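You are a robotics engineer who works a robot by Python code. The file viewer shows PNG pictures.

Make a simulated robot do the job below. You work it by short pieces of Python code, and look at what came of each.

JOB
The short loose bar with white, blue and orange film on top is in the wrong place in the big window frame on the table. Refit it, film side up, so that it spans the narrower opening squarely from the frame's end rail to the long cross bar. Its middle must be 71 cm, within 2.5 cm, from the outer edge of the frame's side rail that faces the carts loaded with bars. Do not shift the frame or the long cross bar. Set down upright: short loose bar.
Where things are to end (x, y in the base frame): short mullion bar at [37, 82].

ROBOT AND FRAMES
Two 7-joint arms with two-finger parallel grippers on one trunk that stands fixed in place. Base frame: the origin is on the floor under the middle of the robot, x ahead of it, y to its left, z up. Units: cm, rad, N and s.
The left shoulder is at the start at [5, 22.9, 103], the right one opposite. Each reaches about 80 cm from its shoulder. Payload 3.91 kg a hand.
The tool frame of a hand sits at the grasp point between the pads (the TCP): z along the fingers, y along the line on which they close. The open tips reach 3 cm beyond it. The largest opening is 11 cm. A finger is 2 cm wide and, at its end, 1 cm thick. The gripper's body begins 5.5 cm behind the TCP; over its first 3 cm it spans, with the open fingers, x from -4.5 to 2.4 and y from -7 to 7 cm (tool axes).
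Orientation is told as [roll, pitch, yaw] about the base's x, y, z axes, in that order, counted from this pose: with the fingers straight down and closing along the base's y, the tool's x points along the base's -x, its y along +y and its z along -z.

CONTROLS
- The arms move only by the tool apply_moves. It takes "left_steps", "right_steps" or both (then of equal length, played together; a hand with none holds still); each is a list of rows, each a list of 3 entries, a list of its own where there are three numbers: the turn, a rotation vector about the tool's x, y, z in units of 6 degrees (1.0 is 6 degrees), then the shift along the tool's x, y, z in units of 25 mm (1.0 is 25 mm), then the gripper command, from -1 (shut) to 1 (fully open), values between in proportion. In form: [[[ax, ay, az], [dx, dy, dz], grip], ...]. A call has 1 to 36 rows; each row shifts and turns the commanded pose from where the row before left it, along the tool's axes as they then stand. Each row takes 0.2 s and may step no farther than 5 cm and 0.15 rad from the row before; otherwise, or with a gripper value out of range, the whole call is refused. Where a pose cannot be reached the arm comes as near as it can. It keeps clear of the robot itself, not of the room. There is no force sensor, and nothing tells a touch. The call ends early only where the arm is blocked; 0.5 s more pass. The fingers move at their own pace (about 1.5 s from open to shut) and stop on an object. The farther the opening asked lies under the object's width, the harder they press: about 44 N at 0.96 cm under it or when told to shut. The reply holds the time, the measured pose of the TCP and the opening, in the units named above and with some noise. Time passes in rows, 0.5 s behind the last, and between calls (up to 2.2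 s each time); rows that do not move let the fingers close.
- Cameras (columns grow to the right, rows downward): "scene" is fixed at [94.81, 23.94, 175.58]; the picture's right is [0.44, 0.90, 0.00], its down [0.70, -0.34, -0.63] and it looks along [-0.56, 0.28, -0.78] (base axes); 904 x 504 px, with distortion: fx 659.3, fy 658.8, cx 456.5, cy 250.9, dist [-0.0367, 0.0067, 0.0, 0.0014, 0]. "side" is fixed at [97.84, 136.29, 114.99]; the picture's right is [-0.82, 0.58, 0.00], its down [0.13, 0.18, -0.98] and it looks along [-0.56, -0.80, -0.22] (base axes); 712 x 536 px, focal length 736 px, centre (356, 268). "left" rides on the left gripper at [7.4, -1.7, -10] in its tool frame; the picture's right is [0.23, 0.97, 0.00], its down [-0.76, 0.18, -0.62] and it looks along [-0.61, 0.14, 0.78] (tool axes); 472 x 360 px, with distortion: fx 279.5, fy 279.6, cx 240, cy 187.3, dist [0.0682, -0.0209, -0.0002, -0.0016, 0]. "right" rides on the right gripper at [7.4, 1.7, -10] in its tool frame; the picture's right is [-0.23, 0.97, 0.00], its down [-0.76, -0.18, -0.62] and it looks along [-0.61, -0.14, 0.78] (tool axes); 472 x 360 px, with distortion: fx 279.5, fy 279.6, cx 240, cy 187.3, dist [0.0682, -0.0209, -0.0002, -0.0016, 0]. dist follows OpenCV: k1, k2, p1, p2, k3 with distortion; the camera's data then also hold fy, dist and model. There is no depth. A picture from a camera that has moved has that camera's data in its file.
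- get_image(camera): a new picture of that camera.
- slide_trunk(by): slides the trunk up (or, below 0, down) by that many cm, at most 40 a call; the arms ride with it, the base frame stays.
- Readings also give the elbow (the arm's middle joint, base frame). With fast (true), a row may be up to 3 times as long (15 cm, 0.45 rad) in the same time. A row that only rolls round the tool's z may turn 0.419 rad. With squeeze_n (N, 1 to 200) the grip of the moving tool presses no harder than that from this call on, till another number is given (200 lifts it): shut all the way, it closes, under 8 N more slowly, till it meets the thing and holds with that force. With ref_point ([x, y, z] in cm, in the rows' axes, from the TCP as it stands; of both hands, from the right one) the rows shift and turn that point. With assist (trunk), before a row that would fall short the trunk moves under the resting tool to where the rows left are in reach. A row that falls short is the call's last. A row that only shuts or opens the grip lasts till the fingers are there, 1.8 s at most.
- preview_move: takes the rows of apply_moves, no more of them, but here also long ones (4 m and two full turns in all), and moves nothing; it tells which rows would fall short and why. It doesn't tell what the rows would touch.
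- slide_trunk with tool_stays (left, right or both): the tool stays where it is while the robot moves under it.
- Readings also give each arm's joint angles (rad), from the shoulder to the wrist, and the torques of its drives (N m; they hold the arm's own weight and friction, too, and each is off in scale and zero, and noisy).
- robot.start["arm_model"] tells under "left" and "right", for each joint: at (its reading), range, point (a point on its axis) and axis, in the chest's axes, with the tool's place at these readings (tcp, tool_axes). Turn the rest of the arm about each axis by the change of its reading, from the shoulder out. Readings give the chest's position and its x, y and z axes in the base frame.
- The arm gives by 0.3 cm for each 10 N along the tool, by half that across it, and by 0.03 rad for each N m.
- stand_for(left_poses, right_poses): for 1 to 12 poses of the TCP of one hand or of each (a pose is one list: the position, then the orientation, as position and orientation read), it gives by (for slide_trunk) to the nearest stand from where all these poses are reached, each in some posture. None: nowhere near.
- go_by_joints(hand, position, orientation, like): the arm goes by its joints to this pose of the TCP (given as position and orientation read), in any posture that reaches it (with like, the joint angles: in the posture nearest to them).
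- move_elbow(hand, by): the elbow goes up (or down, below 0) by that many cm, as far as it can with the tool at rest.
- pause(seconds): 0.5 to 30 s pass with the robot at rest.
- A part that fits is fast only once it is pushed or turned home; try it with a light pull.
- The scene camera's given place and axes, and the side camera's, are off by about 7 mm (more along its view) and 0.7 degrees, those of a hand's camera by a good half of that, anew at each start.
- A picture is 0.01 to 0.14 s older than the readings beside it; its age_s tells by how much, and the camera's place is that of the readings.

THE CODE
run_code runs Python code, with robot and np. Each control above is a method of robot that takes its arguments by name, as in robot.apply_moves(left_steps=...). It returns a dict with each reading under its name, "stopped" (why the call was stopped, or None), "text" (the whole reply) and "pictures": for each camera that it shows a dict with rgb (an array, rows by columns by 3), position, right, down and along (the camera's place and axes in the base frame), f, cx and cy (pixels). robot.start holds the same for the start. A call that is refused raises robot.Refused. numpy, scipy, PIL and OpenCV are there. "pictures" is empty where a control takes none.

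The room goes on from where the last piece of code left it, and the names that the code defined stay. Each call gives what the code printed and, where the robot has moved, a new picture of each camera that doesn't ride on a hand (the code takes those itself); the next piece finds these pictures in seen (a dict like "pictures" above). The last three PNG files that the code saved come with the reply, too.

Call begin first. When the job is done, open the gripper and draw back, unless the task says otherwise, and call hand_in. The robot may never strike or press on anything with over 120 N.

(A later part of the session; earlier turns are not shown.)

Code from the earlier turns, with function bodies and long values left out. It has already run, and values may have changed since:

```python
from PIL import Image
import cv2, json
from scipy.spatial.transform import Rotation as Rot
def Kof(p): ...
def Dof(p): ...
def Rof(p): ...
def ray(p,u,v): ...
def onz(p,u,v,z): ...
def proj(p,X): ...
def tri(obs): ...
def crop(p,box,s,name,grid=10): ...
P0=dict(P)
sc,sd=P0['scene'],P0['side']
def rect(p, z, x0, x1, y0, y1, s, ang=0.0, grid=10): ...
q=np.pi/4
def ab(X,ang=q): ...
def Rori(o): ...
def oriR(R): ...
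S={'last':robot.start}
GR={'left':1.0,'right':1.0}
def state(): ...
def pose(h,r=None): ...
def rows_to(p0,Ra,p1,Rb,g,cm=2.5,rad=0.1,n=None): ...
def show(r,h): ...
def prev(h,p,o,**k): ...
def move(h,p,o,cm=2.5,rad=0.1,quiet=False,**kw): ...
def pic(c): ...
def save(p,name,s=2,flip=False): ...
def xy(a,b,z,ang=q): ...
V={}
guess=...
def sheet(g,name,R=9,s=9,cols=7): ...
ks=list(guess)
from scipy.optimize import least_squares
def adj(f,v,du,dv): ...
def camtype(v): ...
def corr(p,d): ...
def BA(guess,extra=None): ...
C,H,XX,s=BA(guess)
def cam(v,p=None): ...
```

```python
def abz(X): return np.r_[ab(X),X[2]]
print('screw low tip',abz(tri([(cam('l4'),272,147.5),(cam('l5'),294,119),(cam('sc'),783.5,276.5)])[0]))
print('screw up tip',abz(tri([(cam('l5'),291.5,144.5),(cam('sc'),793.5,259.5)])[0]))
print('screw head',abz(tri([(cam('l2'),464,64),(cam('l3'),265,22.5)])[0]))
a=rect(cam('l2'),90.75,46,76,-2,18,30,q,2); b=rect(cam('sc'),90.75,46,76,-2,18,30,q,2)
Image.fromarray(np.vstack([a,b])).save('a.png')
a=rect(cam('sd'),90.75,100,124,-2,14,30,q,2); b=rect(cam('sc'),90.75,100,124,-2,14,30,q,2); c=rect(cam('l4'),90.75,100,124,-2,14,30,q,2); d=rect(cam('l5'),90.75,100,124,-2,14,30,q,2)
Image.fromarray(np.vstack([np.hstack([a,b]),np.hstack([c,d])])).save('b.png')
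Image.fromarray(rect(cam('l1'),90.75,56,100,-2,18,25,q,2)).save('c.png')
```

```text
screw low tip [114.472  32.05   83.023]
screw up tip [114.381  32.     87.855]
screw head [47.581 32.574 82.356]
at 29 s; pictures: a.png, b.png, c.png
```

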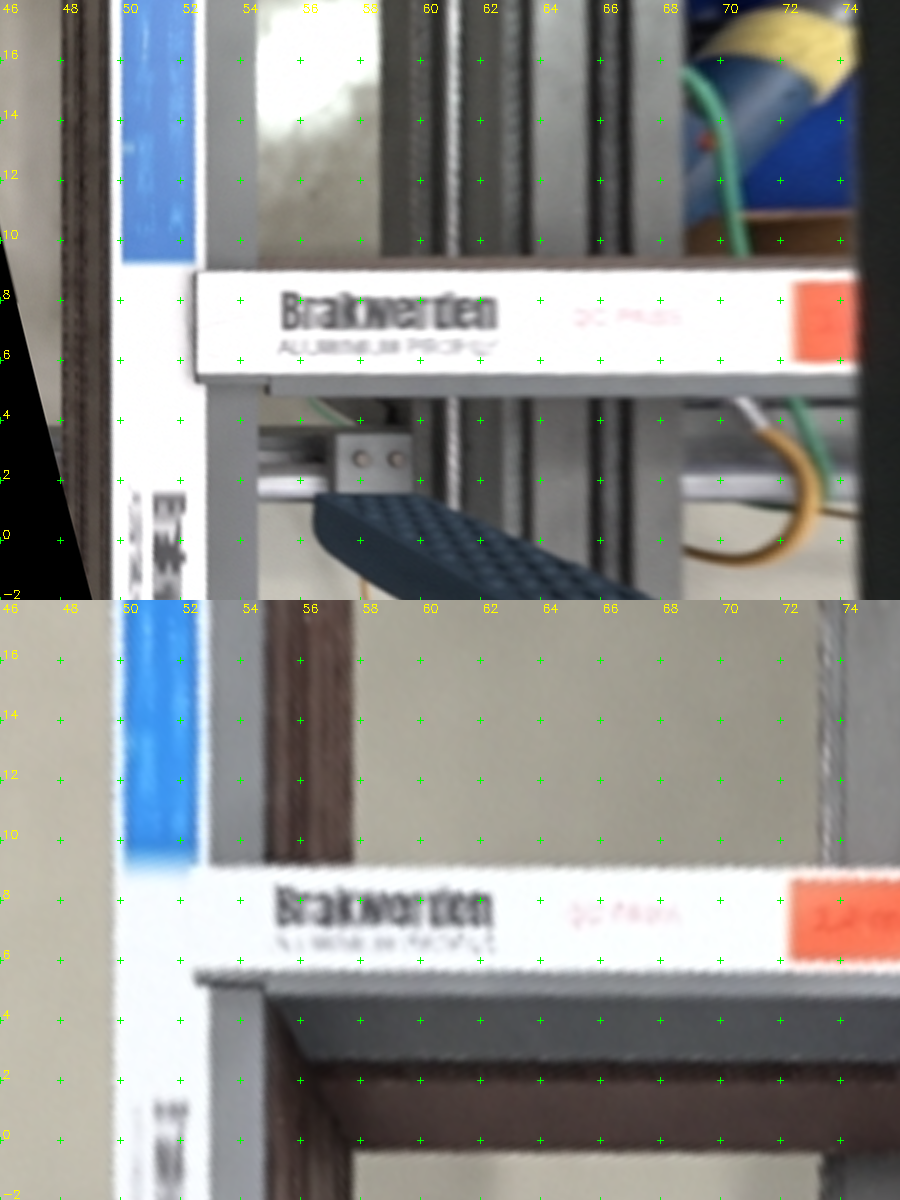

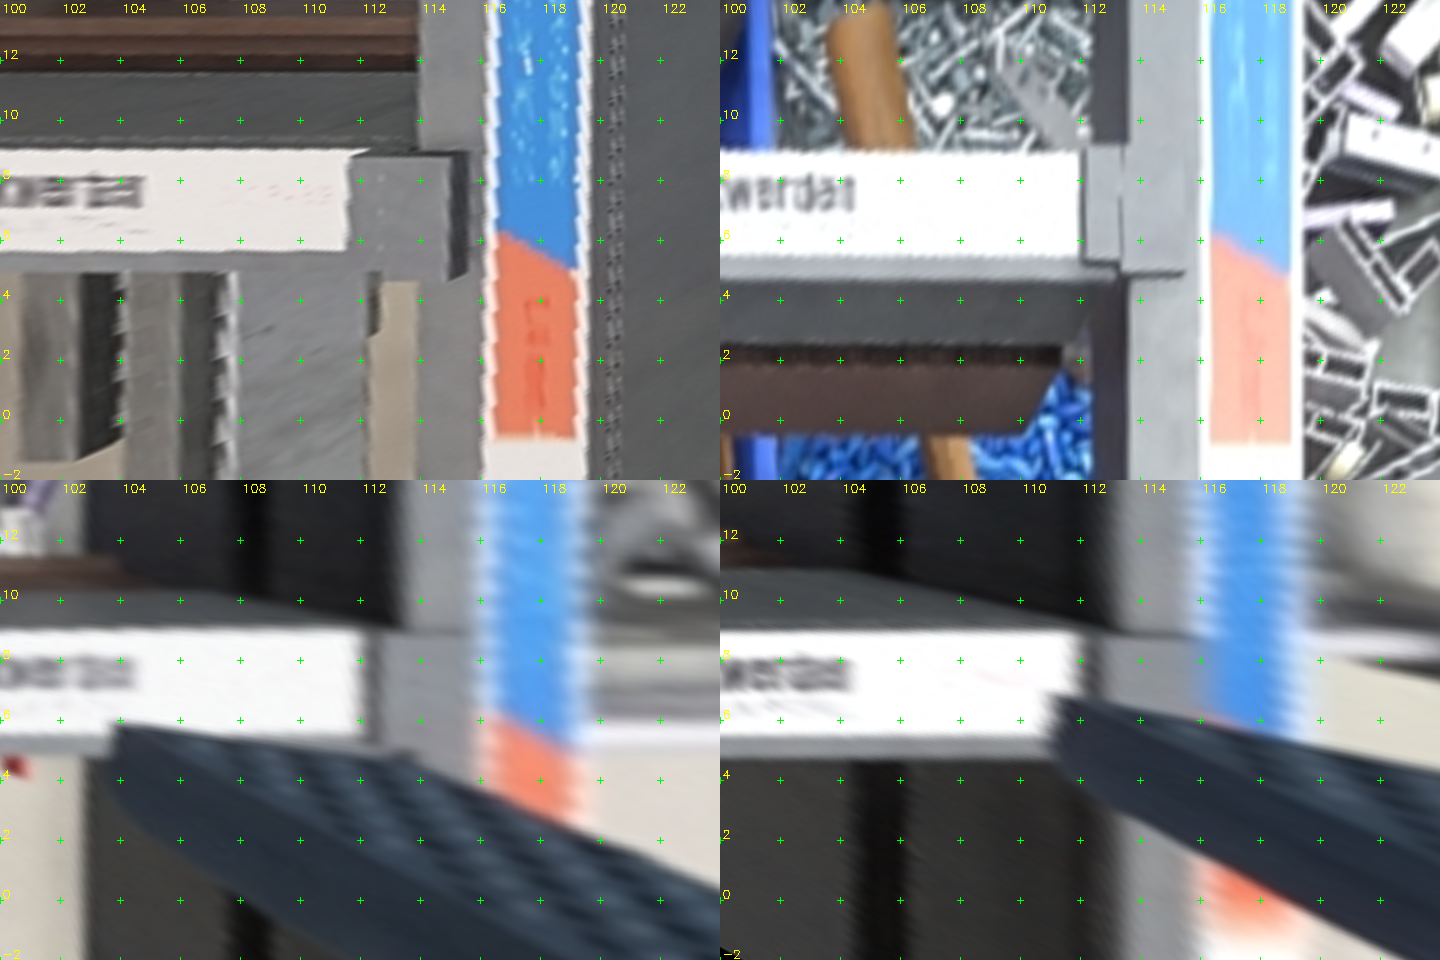

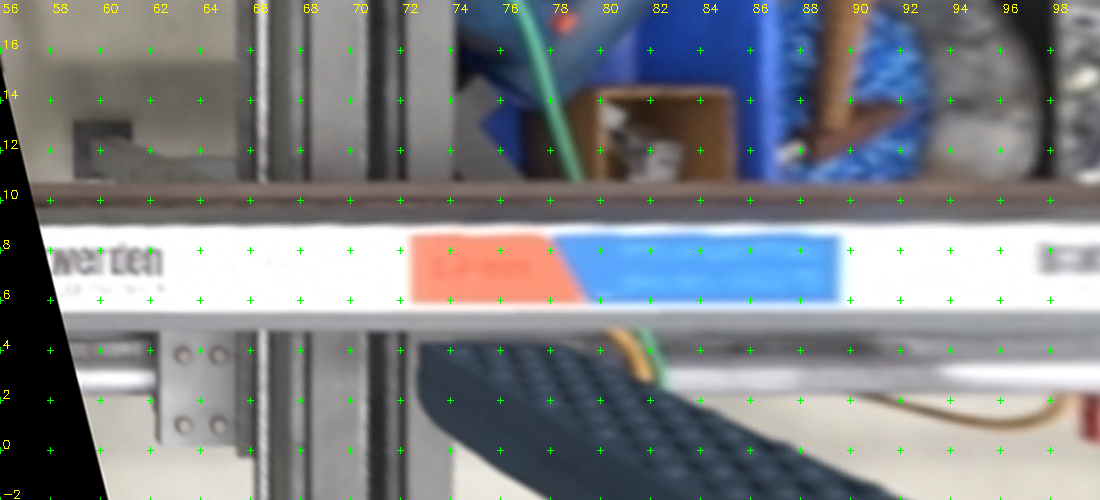

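```python
print(proj(cam('sd'),[xy(54.7,32.3,88),xy(54.7,32.3,84)]))
crop(seen['side'],(430,250,620,360),6,'a.png')
crop(seen['scene'],(400,130,500,230),8,'b.png')
crop(seen['scene'],(500,80,660,260),6,'c.png')
TH=0.5
def path_rows(h,wps,cm=2.5):
    p0,Ra=pose(h);rows=[]
    for p,o in wps:
        p=np.array(p,float);Rb=Rori(o);rows+=rows_to(p0,Ra,p,Rb,GR[h],cm,0.3);p0,Ra=p,Rb
    return rows
o=[0,-TH,q]
rows=path_rows('left',[(xy(83.5,6.9,100),o),(xy(83.5,6.9,89.4),o),(xy(83.5,6.9,91),o),(xy(83.5,32.3,91),o),(xy(83.5,32.3,89.2),o),(xy(80,32.3,100),o)],cm=4)
print(len(rows),robot.preview_move(left_steps=rows)['text'])
rows=path_rows('left',[(xy(83.5,6.9,100),o),(xy(83.5,6.9,89.4),o),(xy(83.5,6.9,91),o),(xy(85.5,32.3,91),o),(xy(85.5,32.3,89.2),o),(xy(80,32.3,100),o)],cm=4)
print(len(rows),robot.preview_move(left_steps=rows)['text'])
```

```text
[[511.492 289.199]
 [510.347 314.529]]
19 every row is in reach
20 every row is in reach
at 29 s; pictures: scene, side, a.png, b.png, c.png
```

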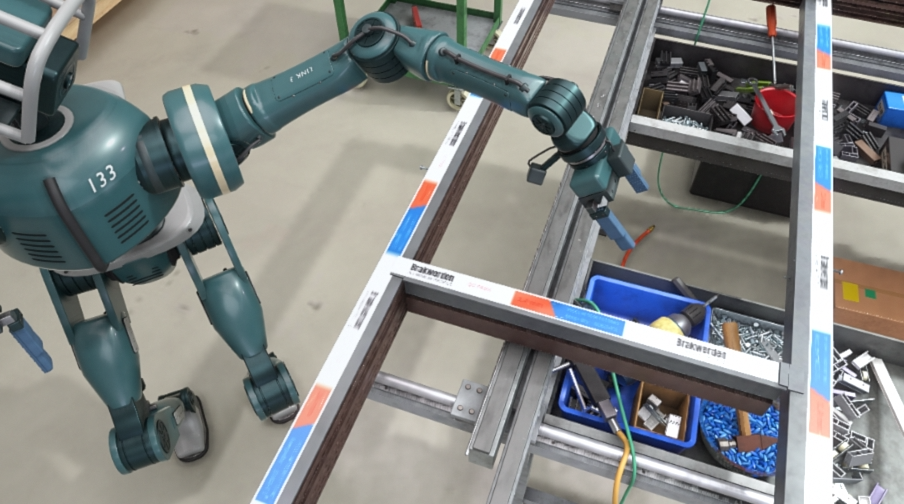

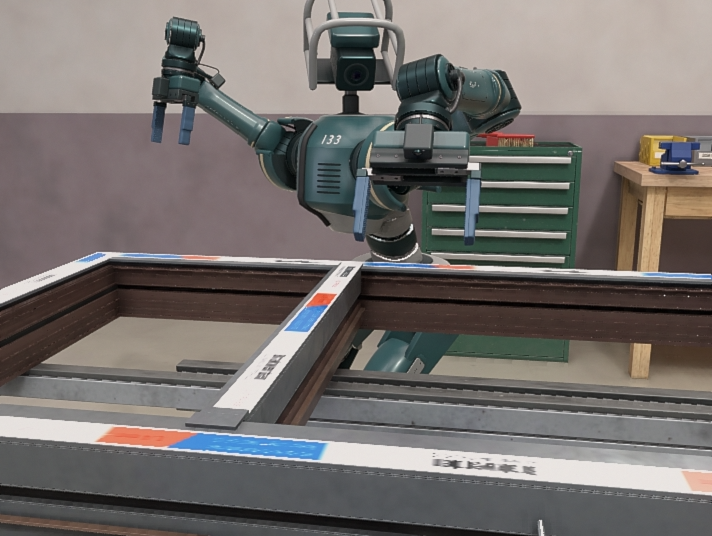

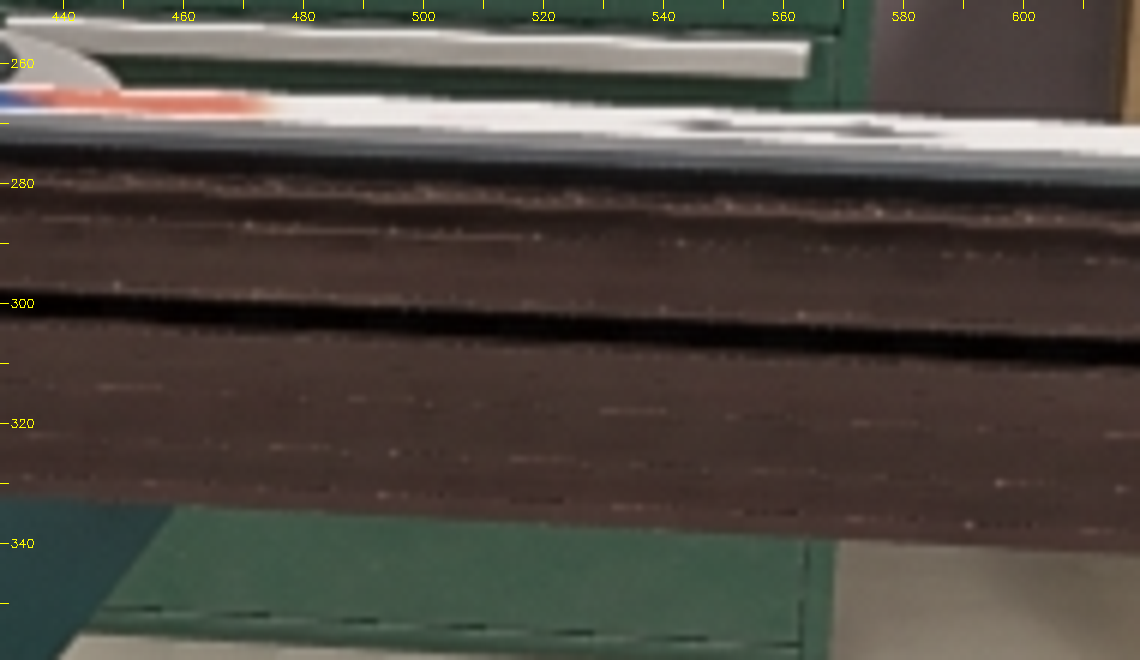

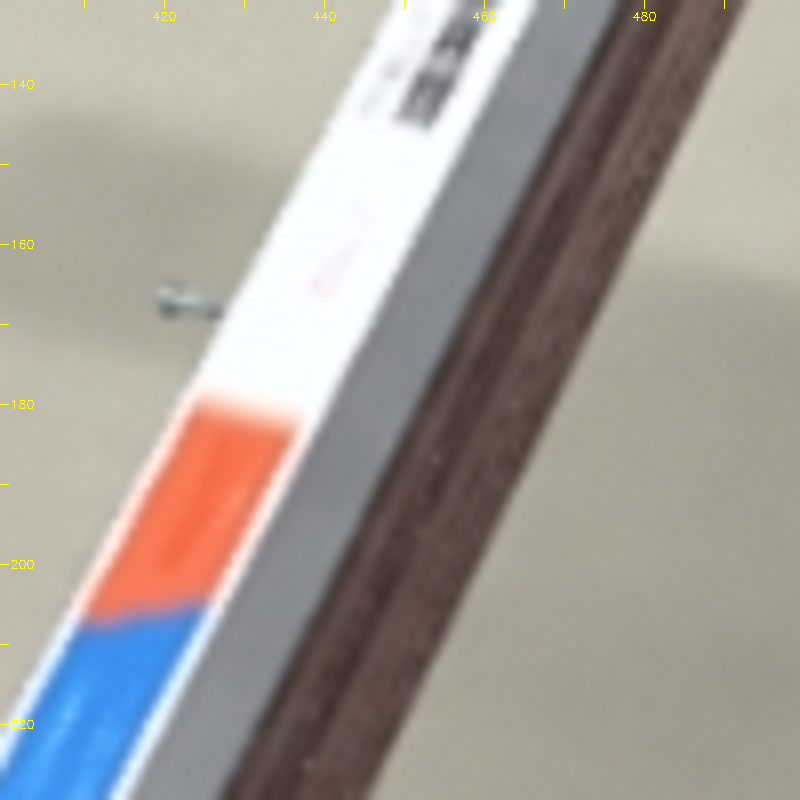

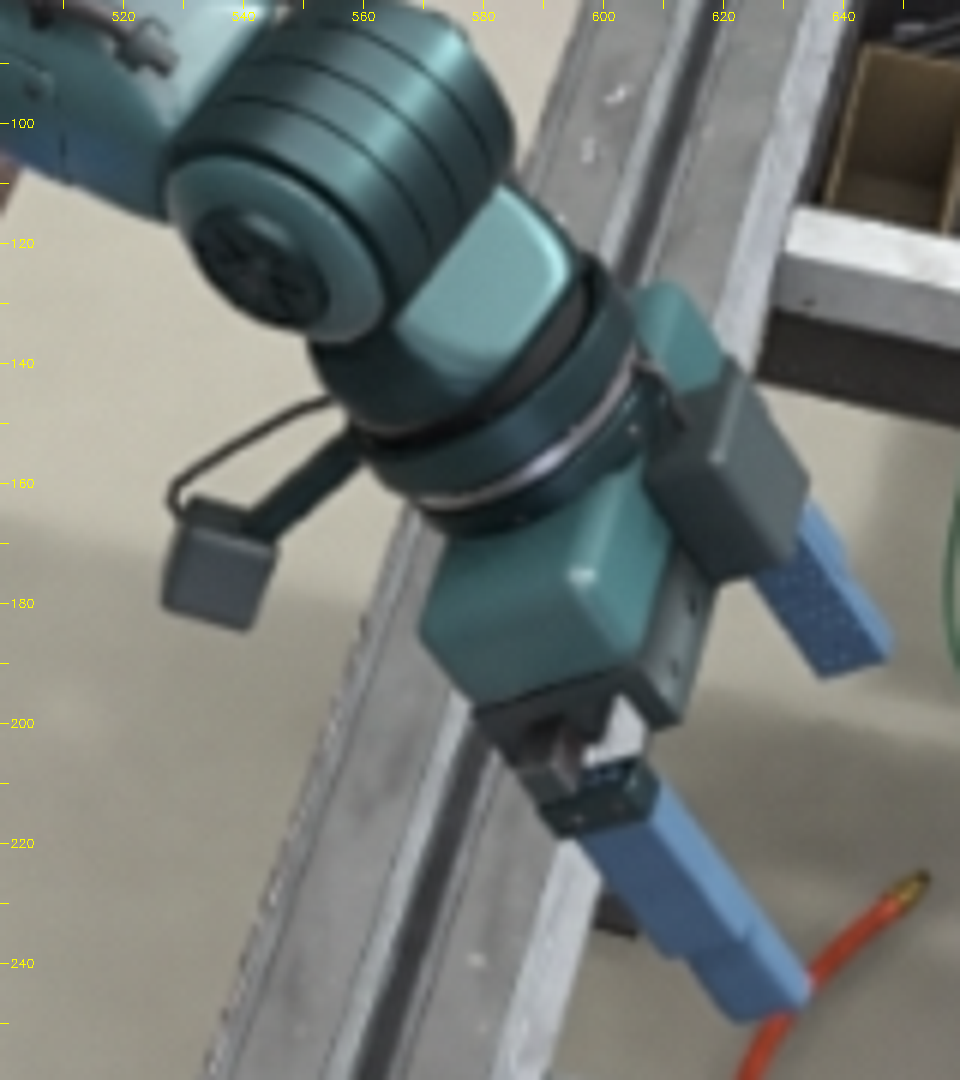

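```python
def avg(h,n=12):
    ps=[];os_=[];ts=[]
    for i in range(n):
        r=robot.get_image(camera='left'); ps.append(r[h+'_position']);os_.append(r[h+'_orientation']);ts.append(r[h+'_joint torques'])
    S['last']=dict(r); S['last'][h+'_position']=np.mean(ps,0); S['last'][h+'_orientation']=np.mean(os_,0)
    print('abz',abz(np.mean(ps,0)),'sd',np.std(ps,0),'ori',np.mean(os_,0),'sd',np.std(os_,0),'gap',r[h+'_finger_gap'],'\n  tau',np.mean(ts,0),'t',r['time_s'])
    return np.mean(ps,0),np.mean(os_,0)
move('left',xy(83.5,6.9,101),o,cm=2)
avg('left')
GR['left']=0.5
move('left',xy(83.5,6.9,96),o,cm=1)
avg('left')
V['l6']=pic('left');save(V['l6'],'a.png')
Image.fromarray(rect(cam('l',V['l6']),90.75,76,116,-2,18,25,q,2)).save('c.png')
```

```text
left t 31.2 pos [54.12, 63.85, 100.84] ori [0.001, -0.507, 0.791] gap 11.02 stopped None
   q [-0.709, 2.267, 0.319, 0.901, 2.032, -1.086, 0.532] tau [10.72, 8.98, 4.7, -4.69, -0.4, 0.4, -0.1] elbow [19.89, 46.17, 117.17] chest [-0.03, 0.13, 102.98]
Traceback (most recent call last):
  File "code15", line 10, in <module>
    avg('left')
    ~~~^^^^^^^^
  File "code15", line 5, in avg
    r=robot.get_image(camera='left'); ps.append(r[h+'_position']);os_.append(r[h+'_orientation']);ts.append(r[h+'_joint torques'])
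                                                ~^^^^^^^^^^^^^^^
KeyError: 'left_position'
at 31 s; pictures: scene, side
```

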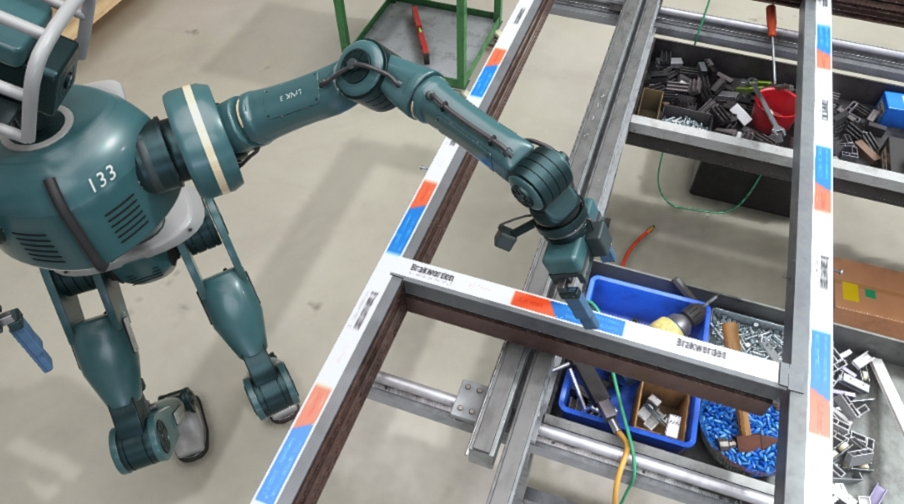

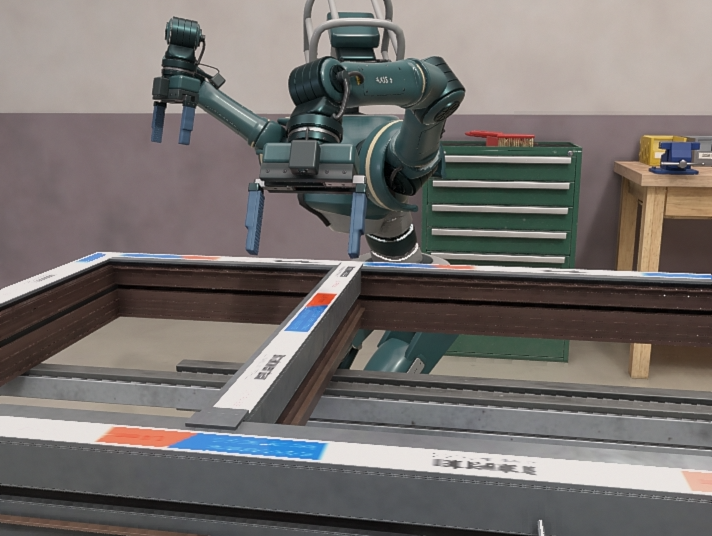

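```python
def avg(h='left',n=6):
    ps=[];os_=[];ts=[]
    for i in range(n):
        r=robot.pause(seconds=0.5); ps.append(r[h+'_position']);os_.append(r[h+'_orientation']);ts.append(r[h+'_joint torques'])
    S['last']=dict(r); S['last'][h+'_position']=np.mean(ps,0); S['last'][h+'_orientation']=np.mean(os_,0)
    print('abz',abz(np.mean(ps,0)),'sd',np.std(ps,0),'ori',np.mean(os_,0),'sd',np.std(os_,0),'gap',r[h+'_finger_gap'],'\n  tau',np.mean(ts,0),'t',r['time_s'])
    return np.mean(ps,0),np.mean(os_,0)
avg('left',8)
GR['left']=0.5
move('left',xy(83.5,6.9,95.5),o,cm=1)
avg('left',8)
V['l6']=pic('left');save(V['l6'],'a.png')
Image.fromarray(rect(cam('l',V['l6']),90.75,76,116,-2,18,25,q,2)).save('c.png')
```

```text
abz [ 83.424   6.913 100.849] sd [0.003 0.007 0.003] ori [ 0.001 -0.507  0.789] sd [0. 0. 0.] gap 11.02 
  tau [10.446  8.331  4.974 -4.98  -0.291  0.415 -0.189] t 35.2
left t 36.9 pos [54.19, 63.96, 95.59] ori [-0.001, -0.498, 0.784] gap 8.29 stopped None
   q [-0.766, 2.222, 0.312, 0.97, 2.0, -0.983, 0.576] tau [10.71, 7.99, 4.96, -4.84, -0.38, 0.42, -0.11] elbow [19.66, 47.24, 115.45] chest [-0.02, 0.11, 102.98]
abz [83.554  6.901 95.621] sd [0.003 0.003 0.006] ori [-0.001 -0.498  0.784] sd [0. 0. 0.] gap 8.29 
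  tau [10.373  8.185  5.165 -4.939 -0.274  0.397 -0.189] t 40.9
at 41 s; pictures: scene, side, a.png, c.png
```

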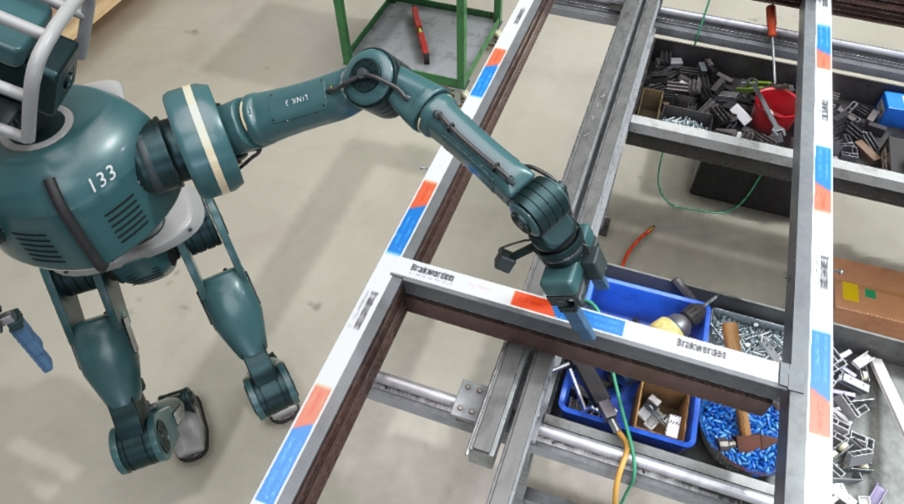

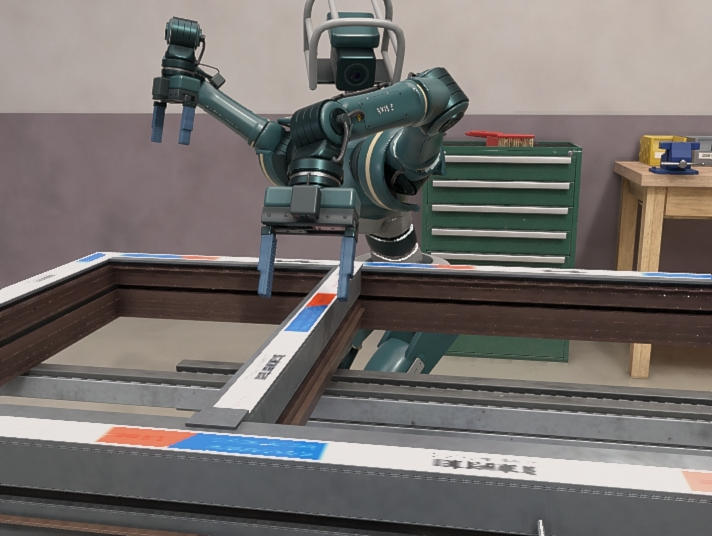

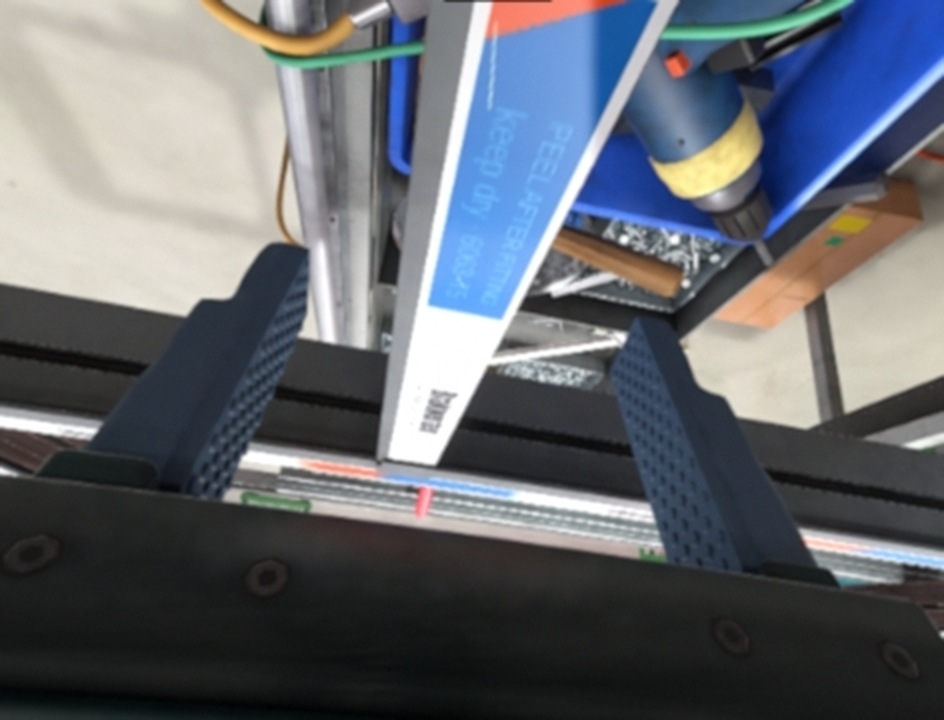

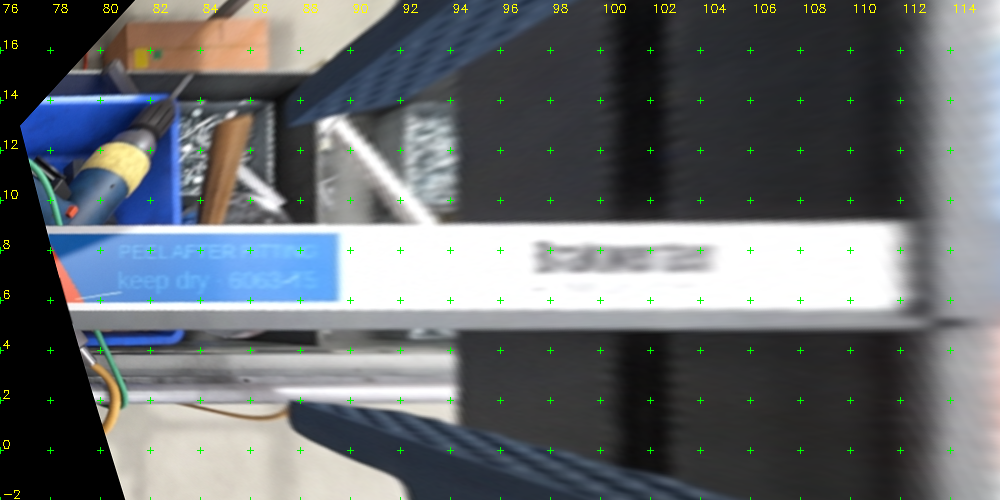

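```python
move('left',xy(83.5,6.95,91.5),o,cm=0.7)
move('left',xy(83.5,6.95,89.5),o,cm=0.5)
avg('left',4)
V['l7']=pic('left');save(V['l7'],'a.png')
crop(pic('side'),(220,180,400,380),5,'b.png')
crop(pic('scene'),(470,230,650,380),6,'c.png')
```

```text
left t 42.5 pos [53.99, 63.93, 91.32] ori [-0.001, -0.498, 0.784] gap 8.29 stopped None
   q [-0.806, 2.213, 0.253, 1.021, 2.016, -0.878, 0.613] tau [11.09, 7.39, 5.32, -5.21, -0.37, 0.42, -0.22] elbow [20.0, 47.68, 114.58] chest [0.02, -0.03, 102.95]
left t 43.8 pos [54.18, 63.98, 89.74] ori [0.0, -0.498, 0.789] gap 8.29 stopped None
   q [-0.852, 2.215, 0.26, 1.018, 2.016, -0.846, 0.634] tau [10.08, 7.14, 5.17, -5.05, -0.21, 0.37, -0.21] elbow [20.67, 47.56, 113.94] chest [0.01, -0.03, 102.95]
abz [83.559  6.923 89.752] sd [0.    0.    0.008] ori [ 0.    -0.498  0.789] sd [0. 0. 0.] gap 8.29 
  tau [10.757  7.617  5.155 -5.115 -0.3    0.383 -0.173] t 45.8
at 46 s; pictures: scene, side, a.png, b.png, c.png
```

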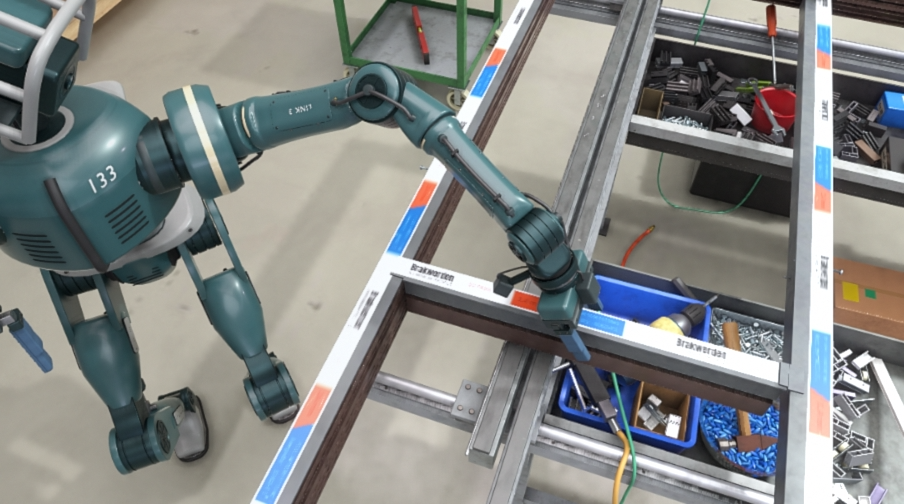

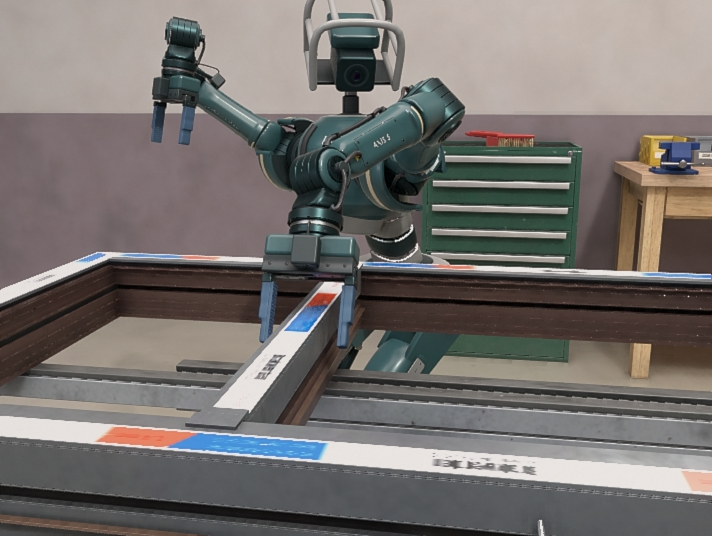

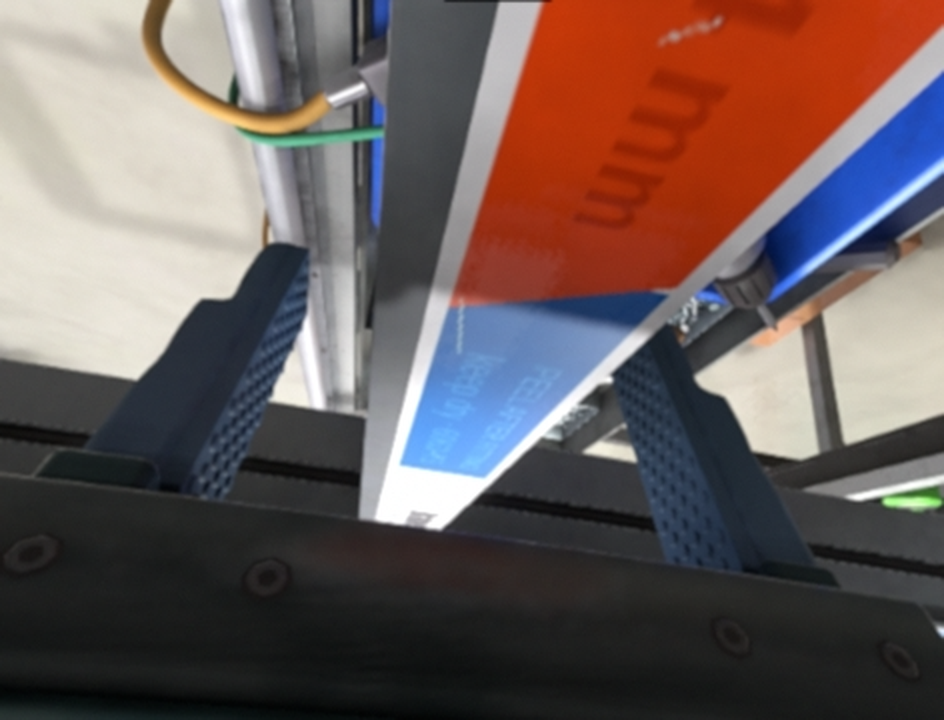

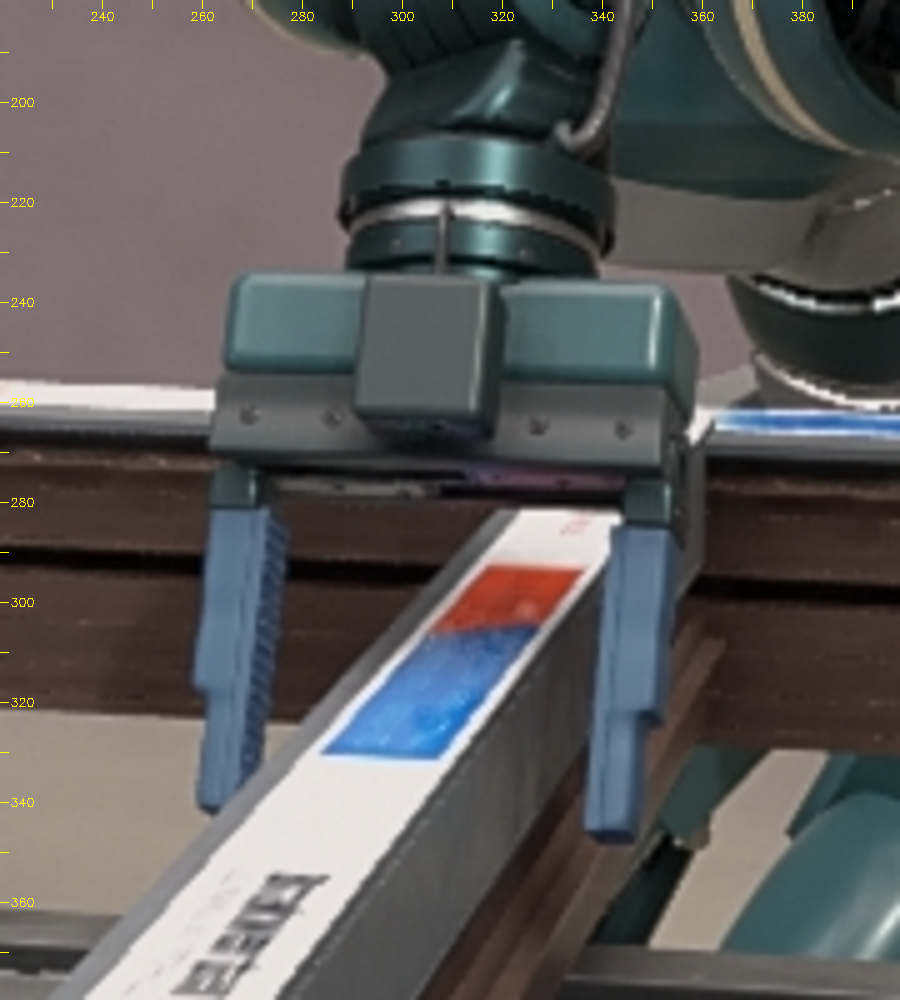

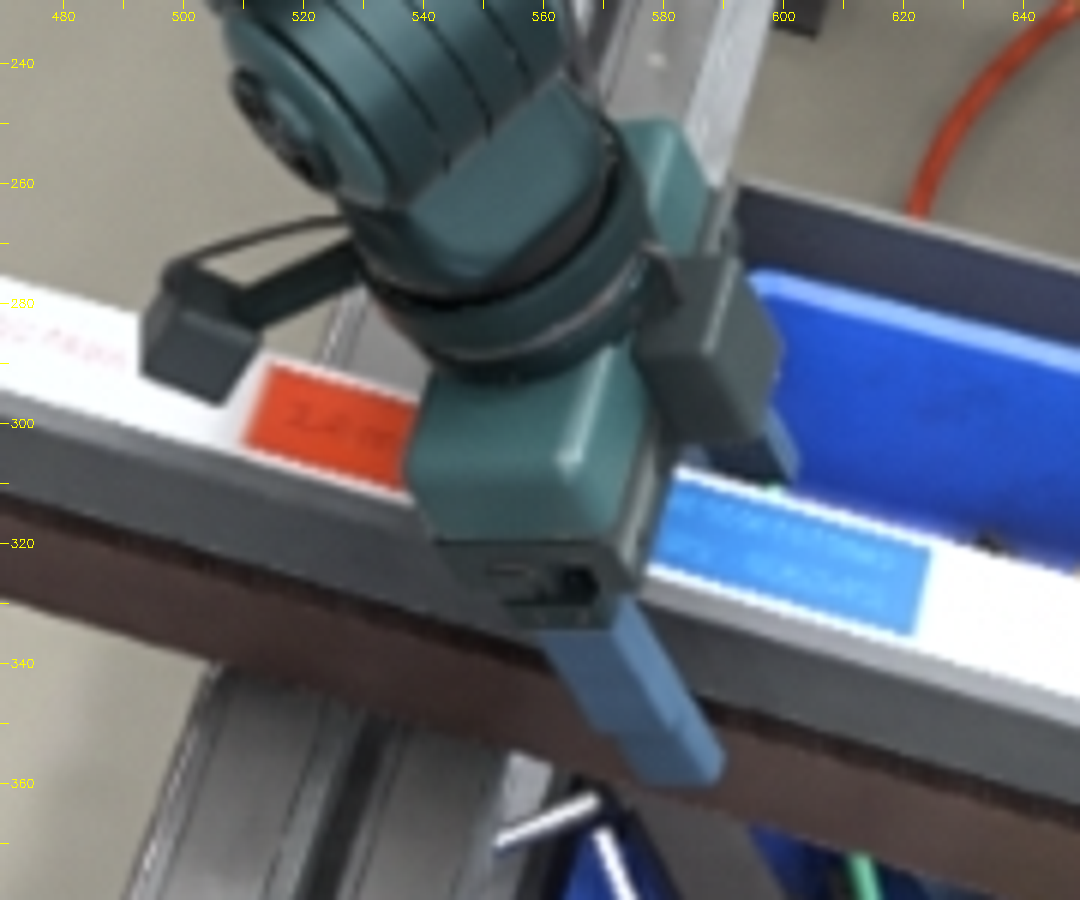

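```python
Rn=Rori(o)
def rel(da,db,dz,n,g=None,rv=(0,0,0),**kw):
    if g is not None: GR['left']=g
    d=Rn.T@np.array(xy(da,db,dz))/n/2.5
    t=Rn.T@np.array(xy(*rv))/n/np.radians(6)
    r=robot.apply_moves(left_steps=[[list(map(float,t)),list(map(float,d)),GR['left']]]*n,**kw); S['last']=r
    print('abz',abz(np.array(r['left_position'])),'ori',r['left_orientation'],'gap',r['left_finger_gap'],'tau',r['left_joint torques'],'stop',r['stopped'],'chest',r['chest position'])
    return r
B0={'scene':pic('scene'),'side':pic('side')}
rel(0,0,-0.3,2)
rel(0,0,0,2,g=-0.05)
avg(n=4)
V['l8']=pic('left')
rel(0,0,0,3,g=-1,squeeze_n=12)
rel(0,0,0,3,g=-1,squeeze_n=200)
avg(n=4)
V['l9']=pic('left')
Image.fromarray(np.hstack([V['l8']['rgb'],V['l9']['rgb']])).resize((1416,540)).save('a.png')
def ends(name='b.png',b0=-2,z=90.75):
    s_=cam('sc',pic('scene'));d_=cam('sd',pic('side'))
    a=rect(s_,z,48,64,b0,b0+16,30,q,2);b=rect(s_,z,106,122,b0,b0+16,30,q,2);c=rect(d_,z,106,122,b0,b0+16,30,q,2)
    Image.fromarray(np.hstack([a,b,c])).save(name)
ends()
```

```text
abz [83.622  6.93  89.47 ] ori [0.0, -0.498, 0.789] gap 8.29 tau [9.99, 6.87, 4.89, -5.07, -0.31, 0.41, -0.1] stop None chest [0.01, -0.03, 102.95]
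abz [83.615  6.937 89.47 ] ori [0.0, -0.498, 0.789] gap 5.17 tau [10.74, 7.53, 5.15, -5.4, -0.3, 0.4, -0.17] stop None chest [0.01, -0.03, 102.95]
abz [83.622  6.93  89.47 ] sd [0. 0. 0.] ori [ 0.    -0.498  0.789] sd [0. 0. 0.] gap 5.17 
  tau [10.582  7.428  5.132 -5.075 -0.3    0.383 -0.175] t 49.5
abz [83.622  6.887 89.49 ] ori [0.0, -0.498, 0.789] gap 4.22 tau [10.57, 6.87, 4.74, -5.08, -0.4, 0.28, -0.15] stop None chest [0.01, -0.04, 102.95]
abz [83.615  6.894 89.49 ] ori [0.0, -0.498, 0.789] gap 4.17 tau [10.29, 6.42, 4.21, -5.45, -0.47, 0.01, -0.23] stop None chest [0.03, -0.03, 102.95]
abz [83.615  6.894 89.49 ] sd [0. 0. 0.] ori [ 0.    -0.498  0.789] sd [0. 0. 0.] gap 4.17 
  tau [10.225  6.435  4.237 -5.315 -0.45  -0.015 -0.19 ] t 53.9
at 54 s; pictures: scene, side, a.png, b.png
```

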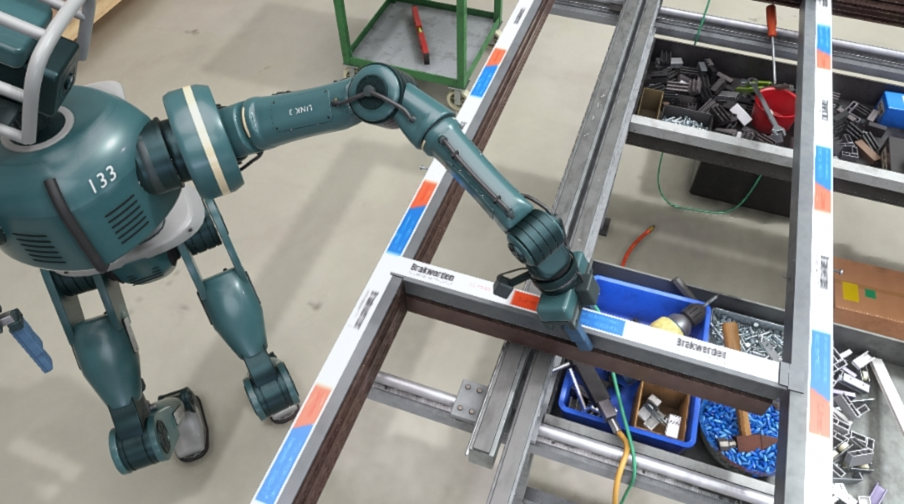

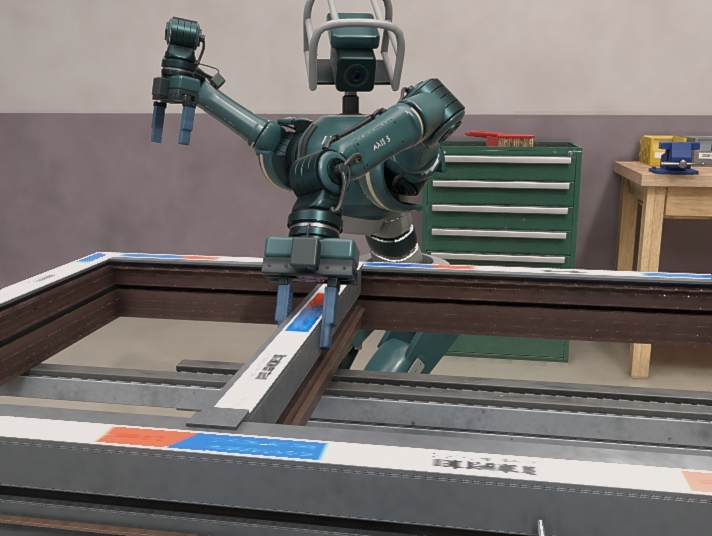

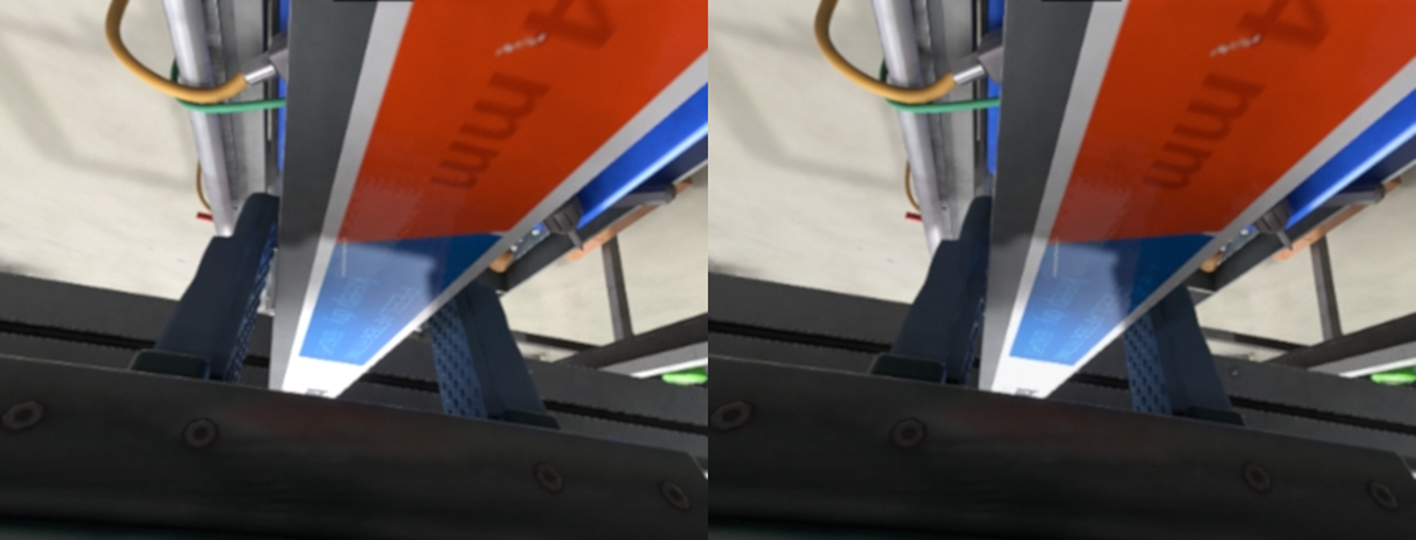

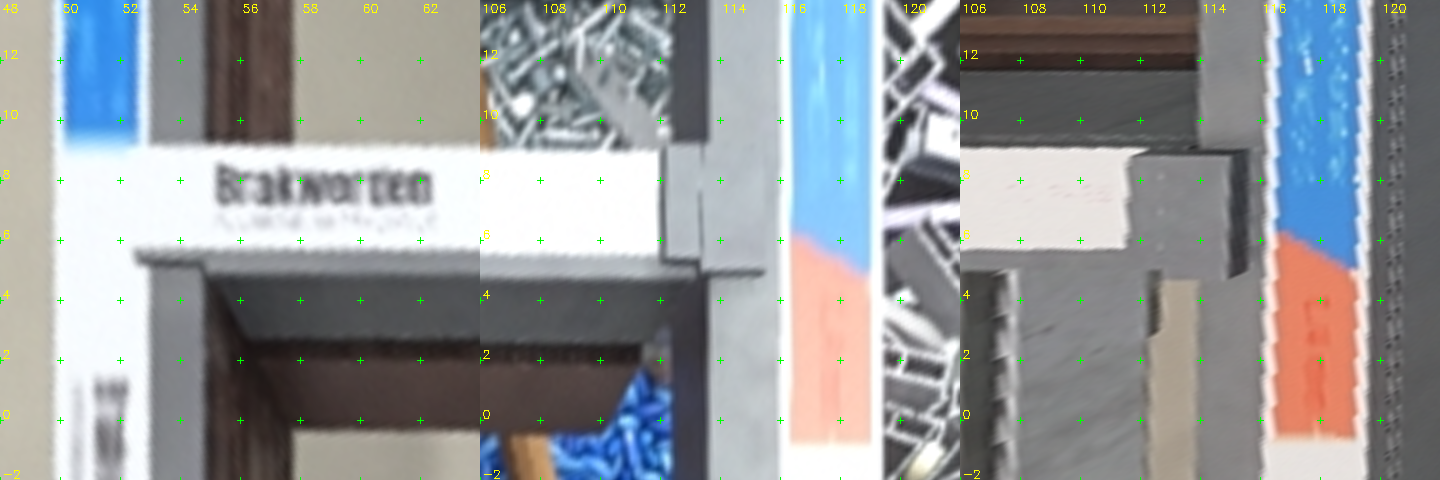

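```python
rel(0,0,0.7,5)
rel(0,0,0.8,5)
avg(n=4)
V['l10']=pic('left')
Image.fromarray(np.hstack([V['l9']['rgb'],V['l10']['rgb']])).resize((1416,540)).save('a.png')
ends()
crop(pic('side'),(160,240,400,460),5,'c.png')
```

```text
abz [83.651  6.986 89.85 ] ori [-0.001, -0.494, 0.789] gap 4.17 tau [14.22, 9.71, 6.8, -7.08, -0.72, 1.15, -0.12] stop None chest [-0.07, 0.02, 102.77]
abz [83.516  6.923 90.91 ] ori [-0.001, -0.496, 0.789] gap 4.17 tau [14.99, 10.16, 7.04, -7.78, -0.59, 0.89, -0.22] stop None chest [-0.06, 0.03, 102.77]
abz [83.607  6.794 90.923] sd [0.005 0.004 0.004] ori [-0.001 -0.496  0.789] sd [0. 0. 0.] gap 4.17 
  tau [14.495 10.08   6.782 -7.24  -0.635  1.005 -0.188] t 59.0
at 59 s; pictures: scene, side, a.png, b.png, c.png
```

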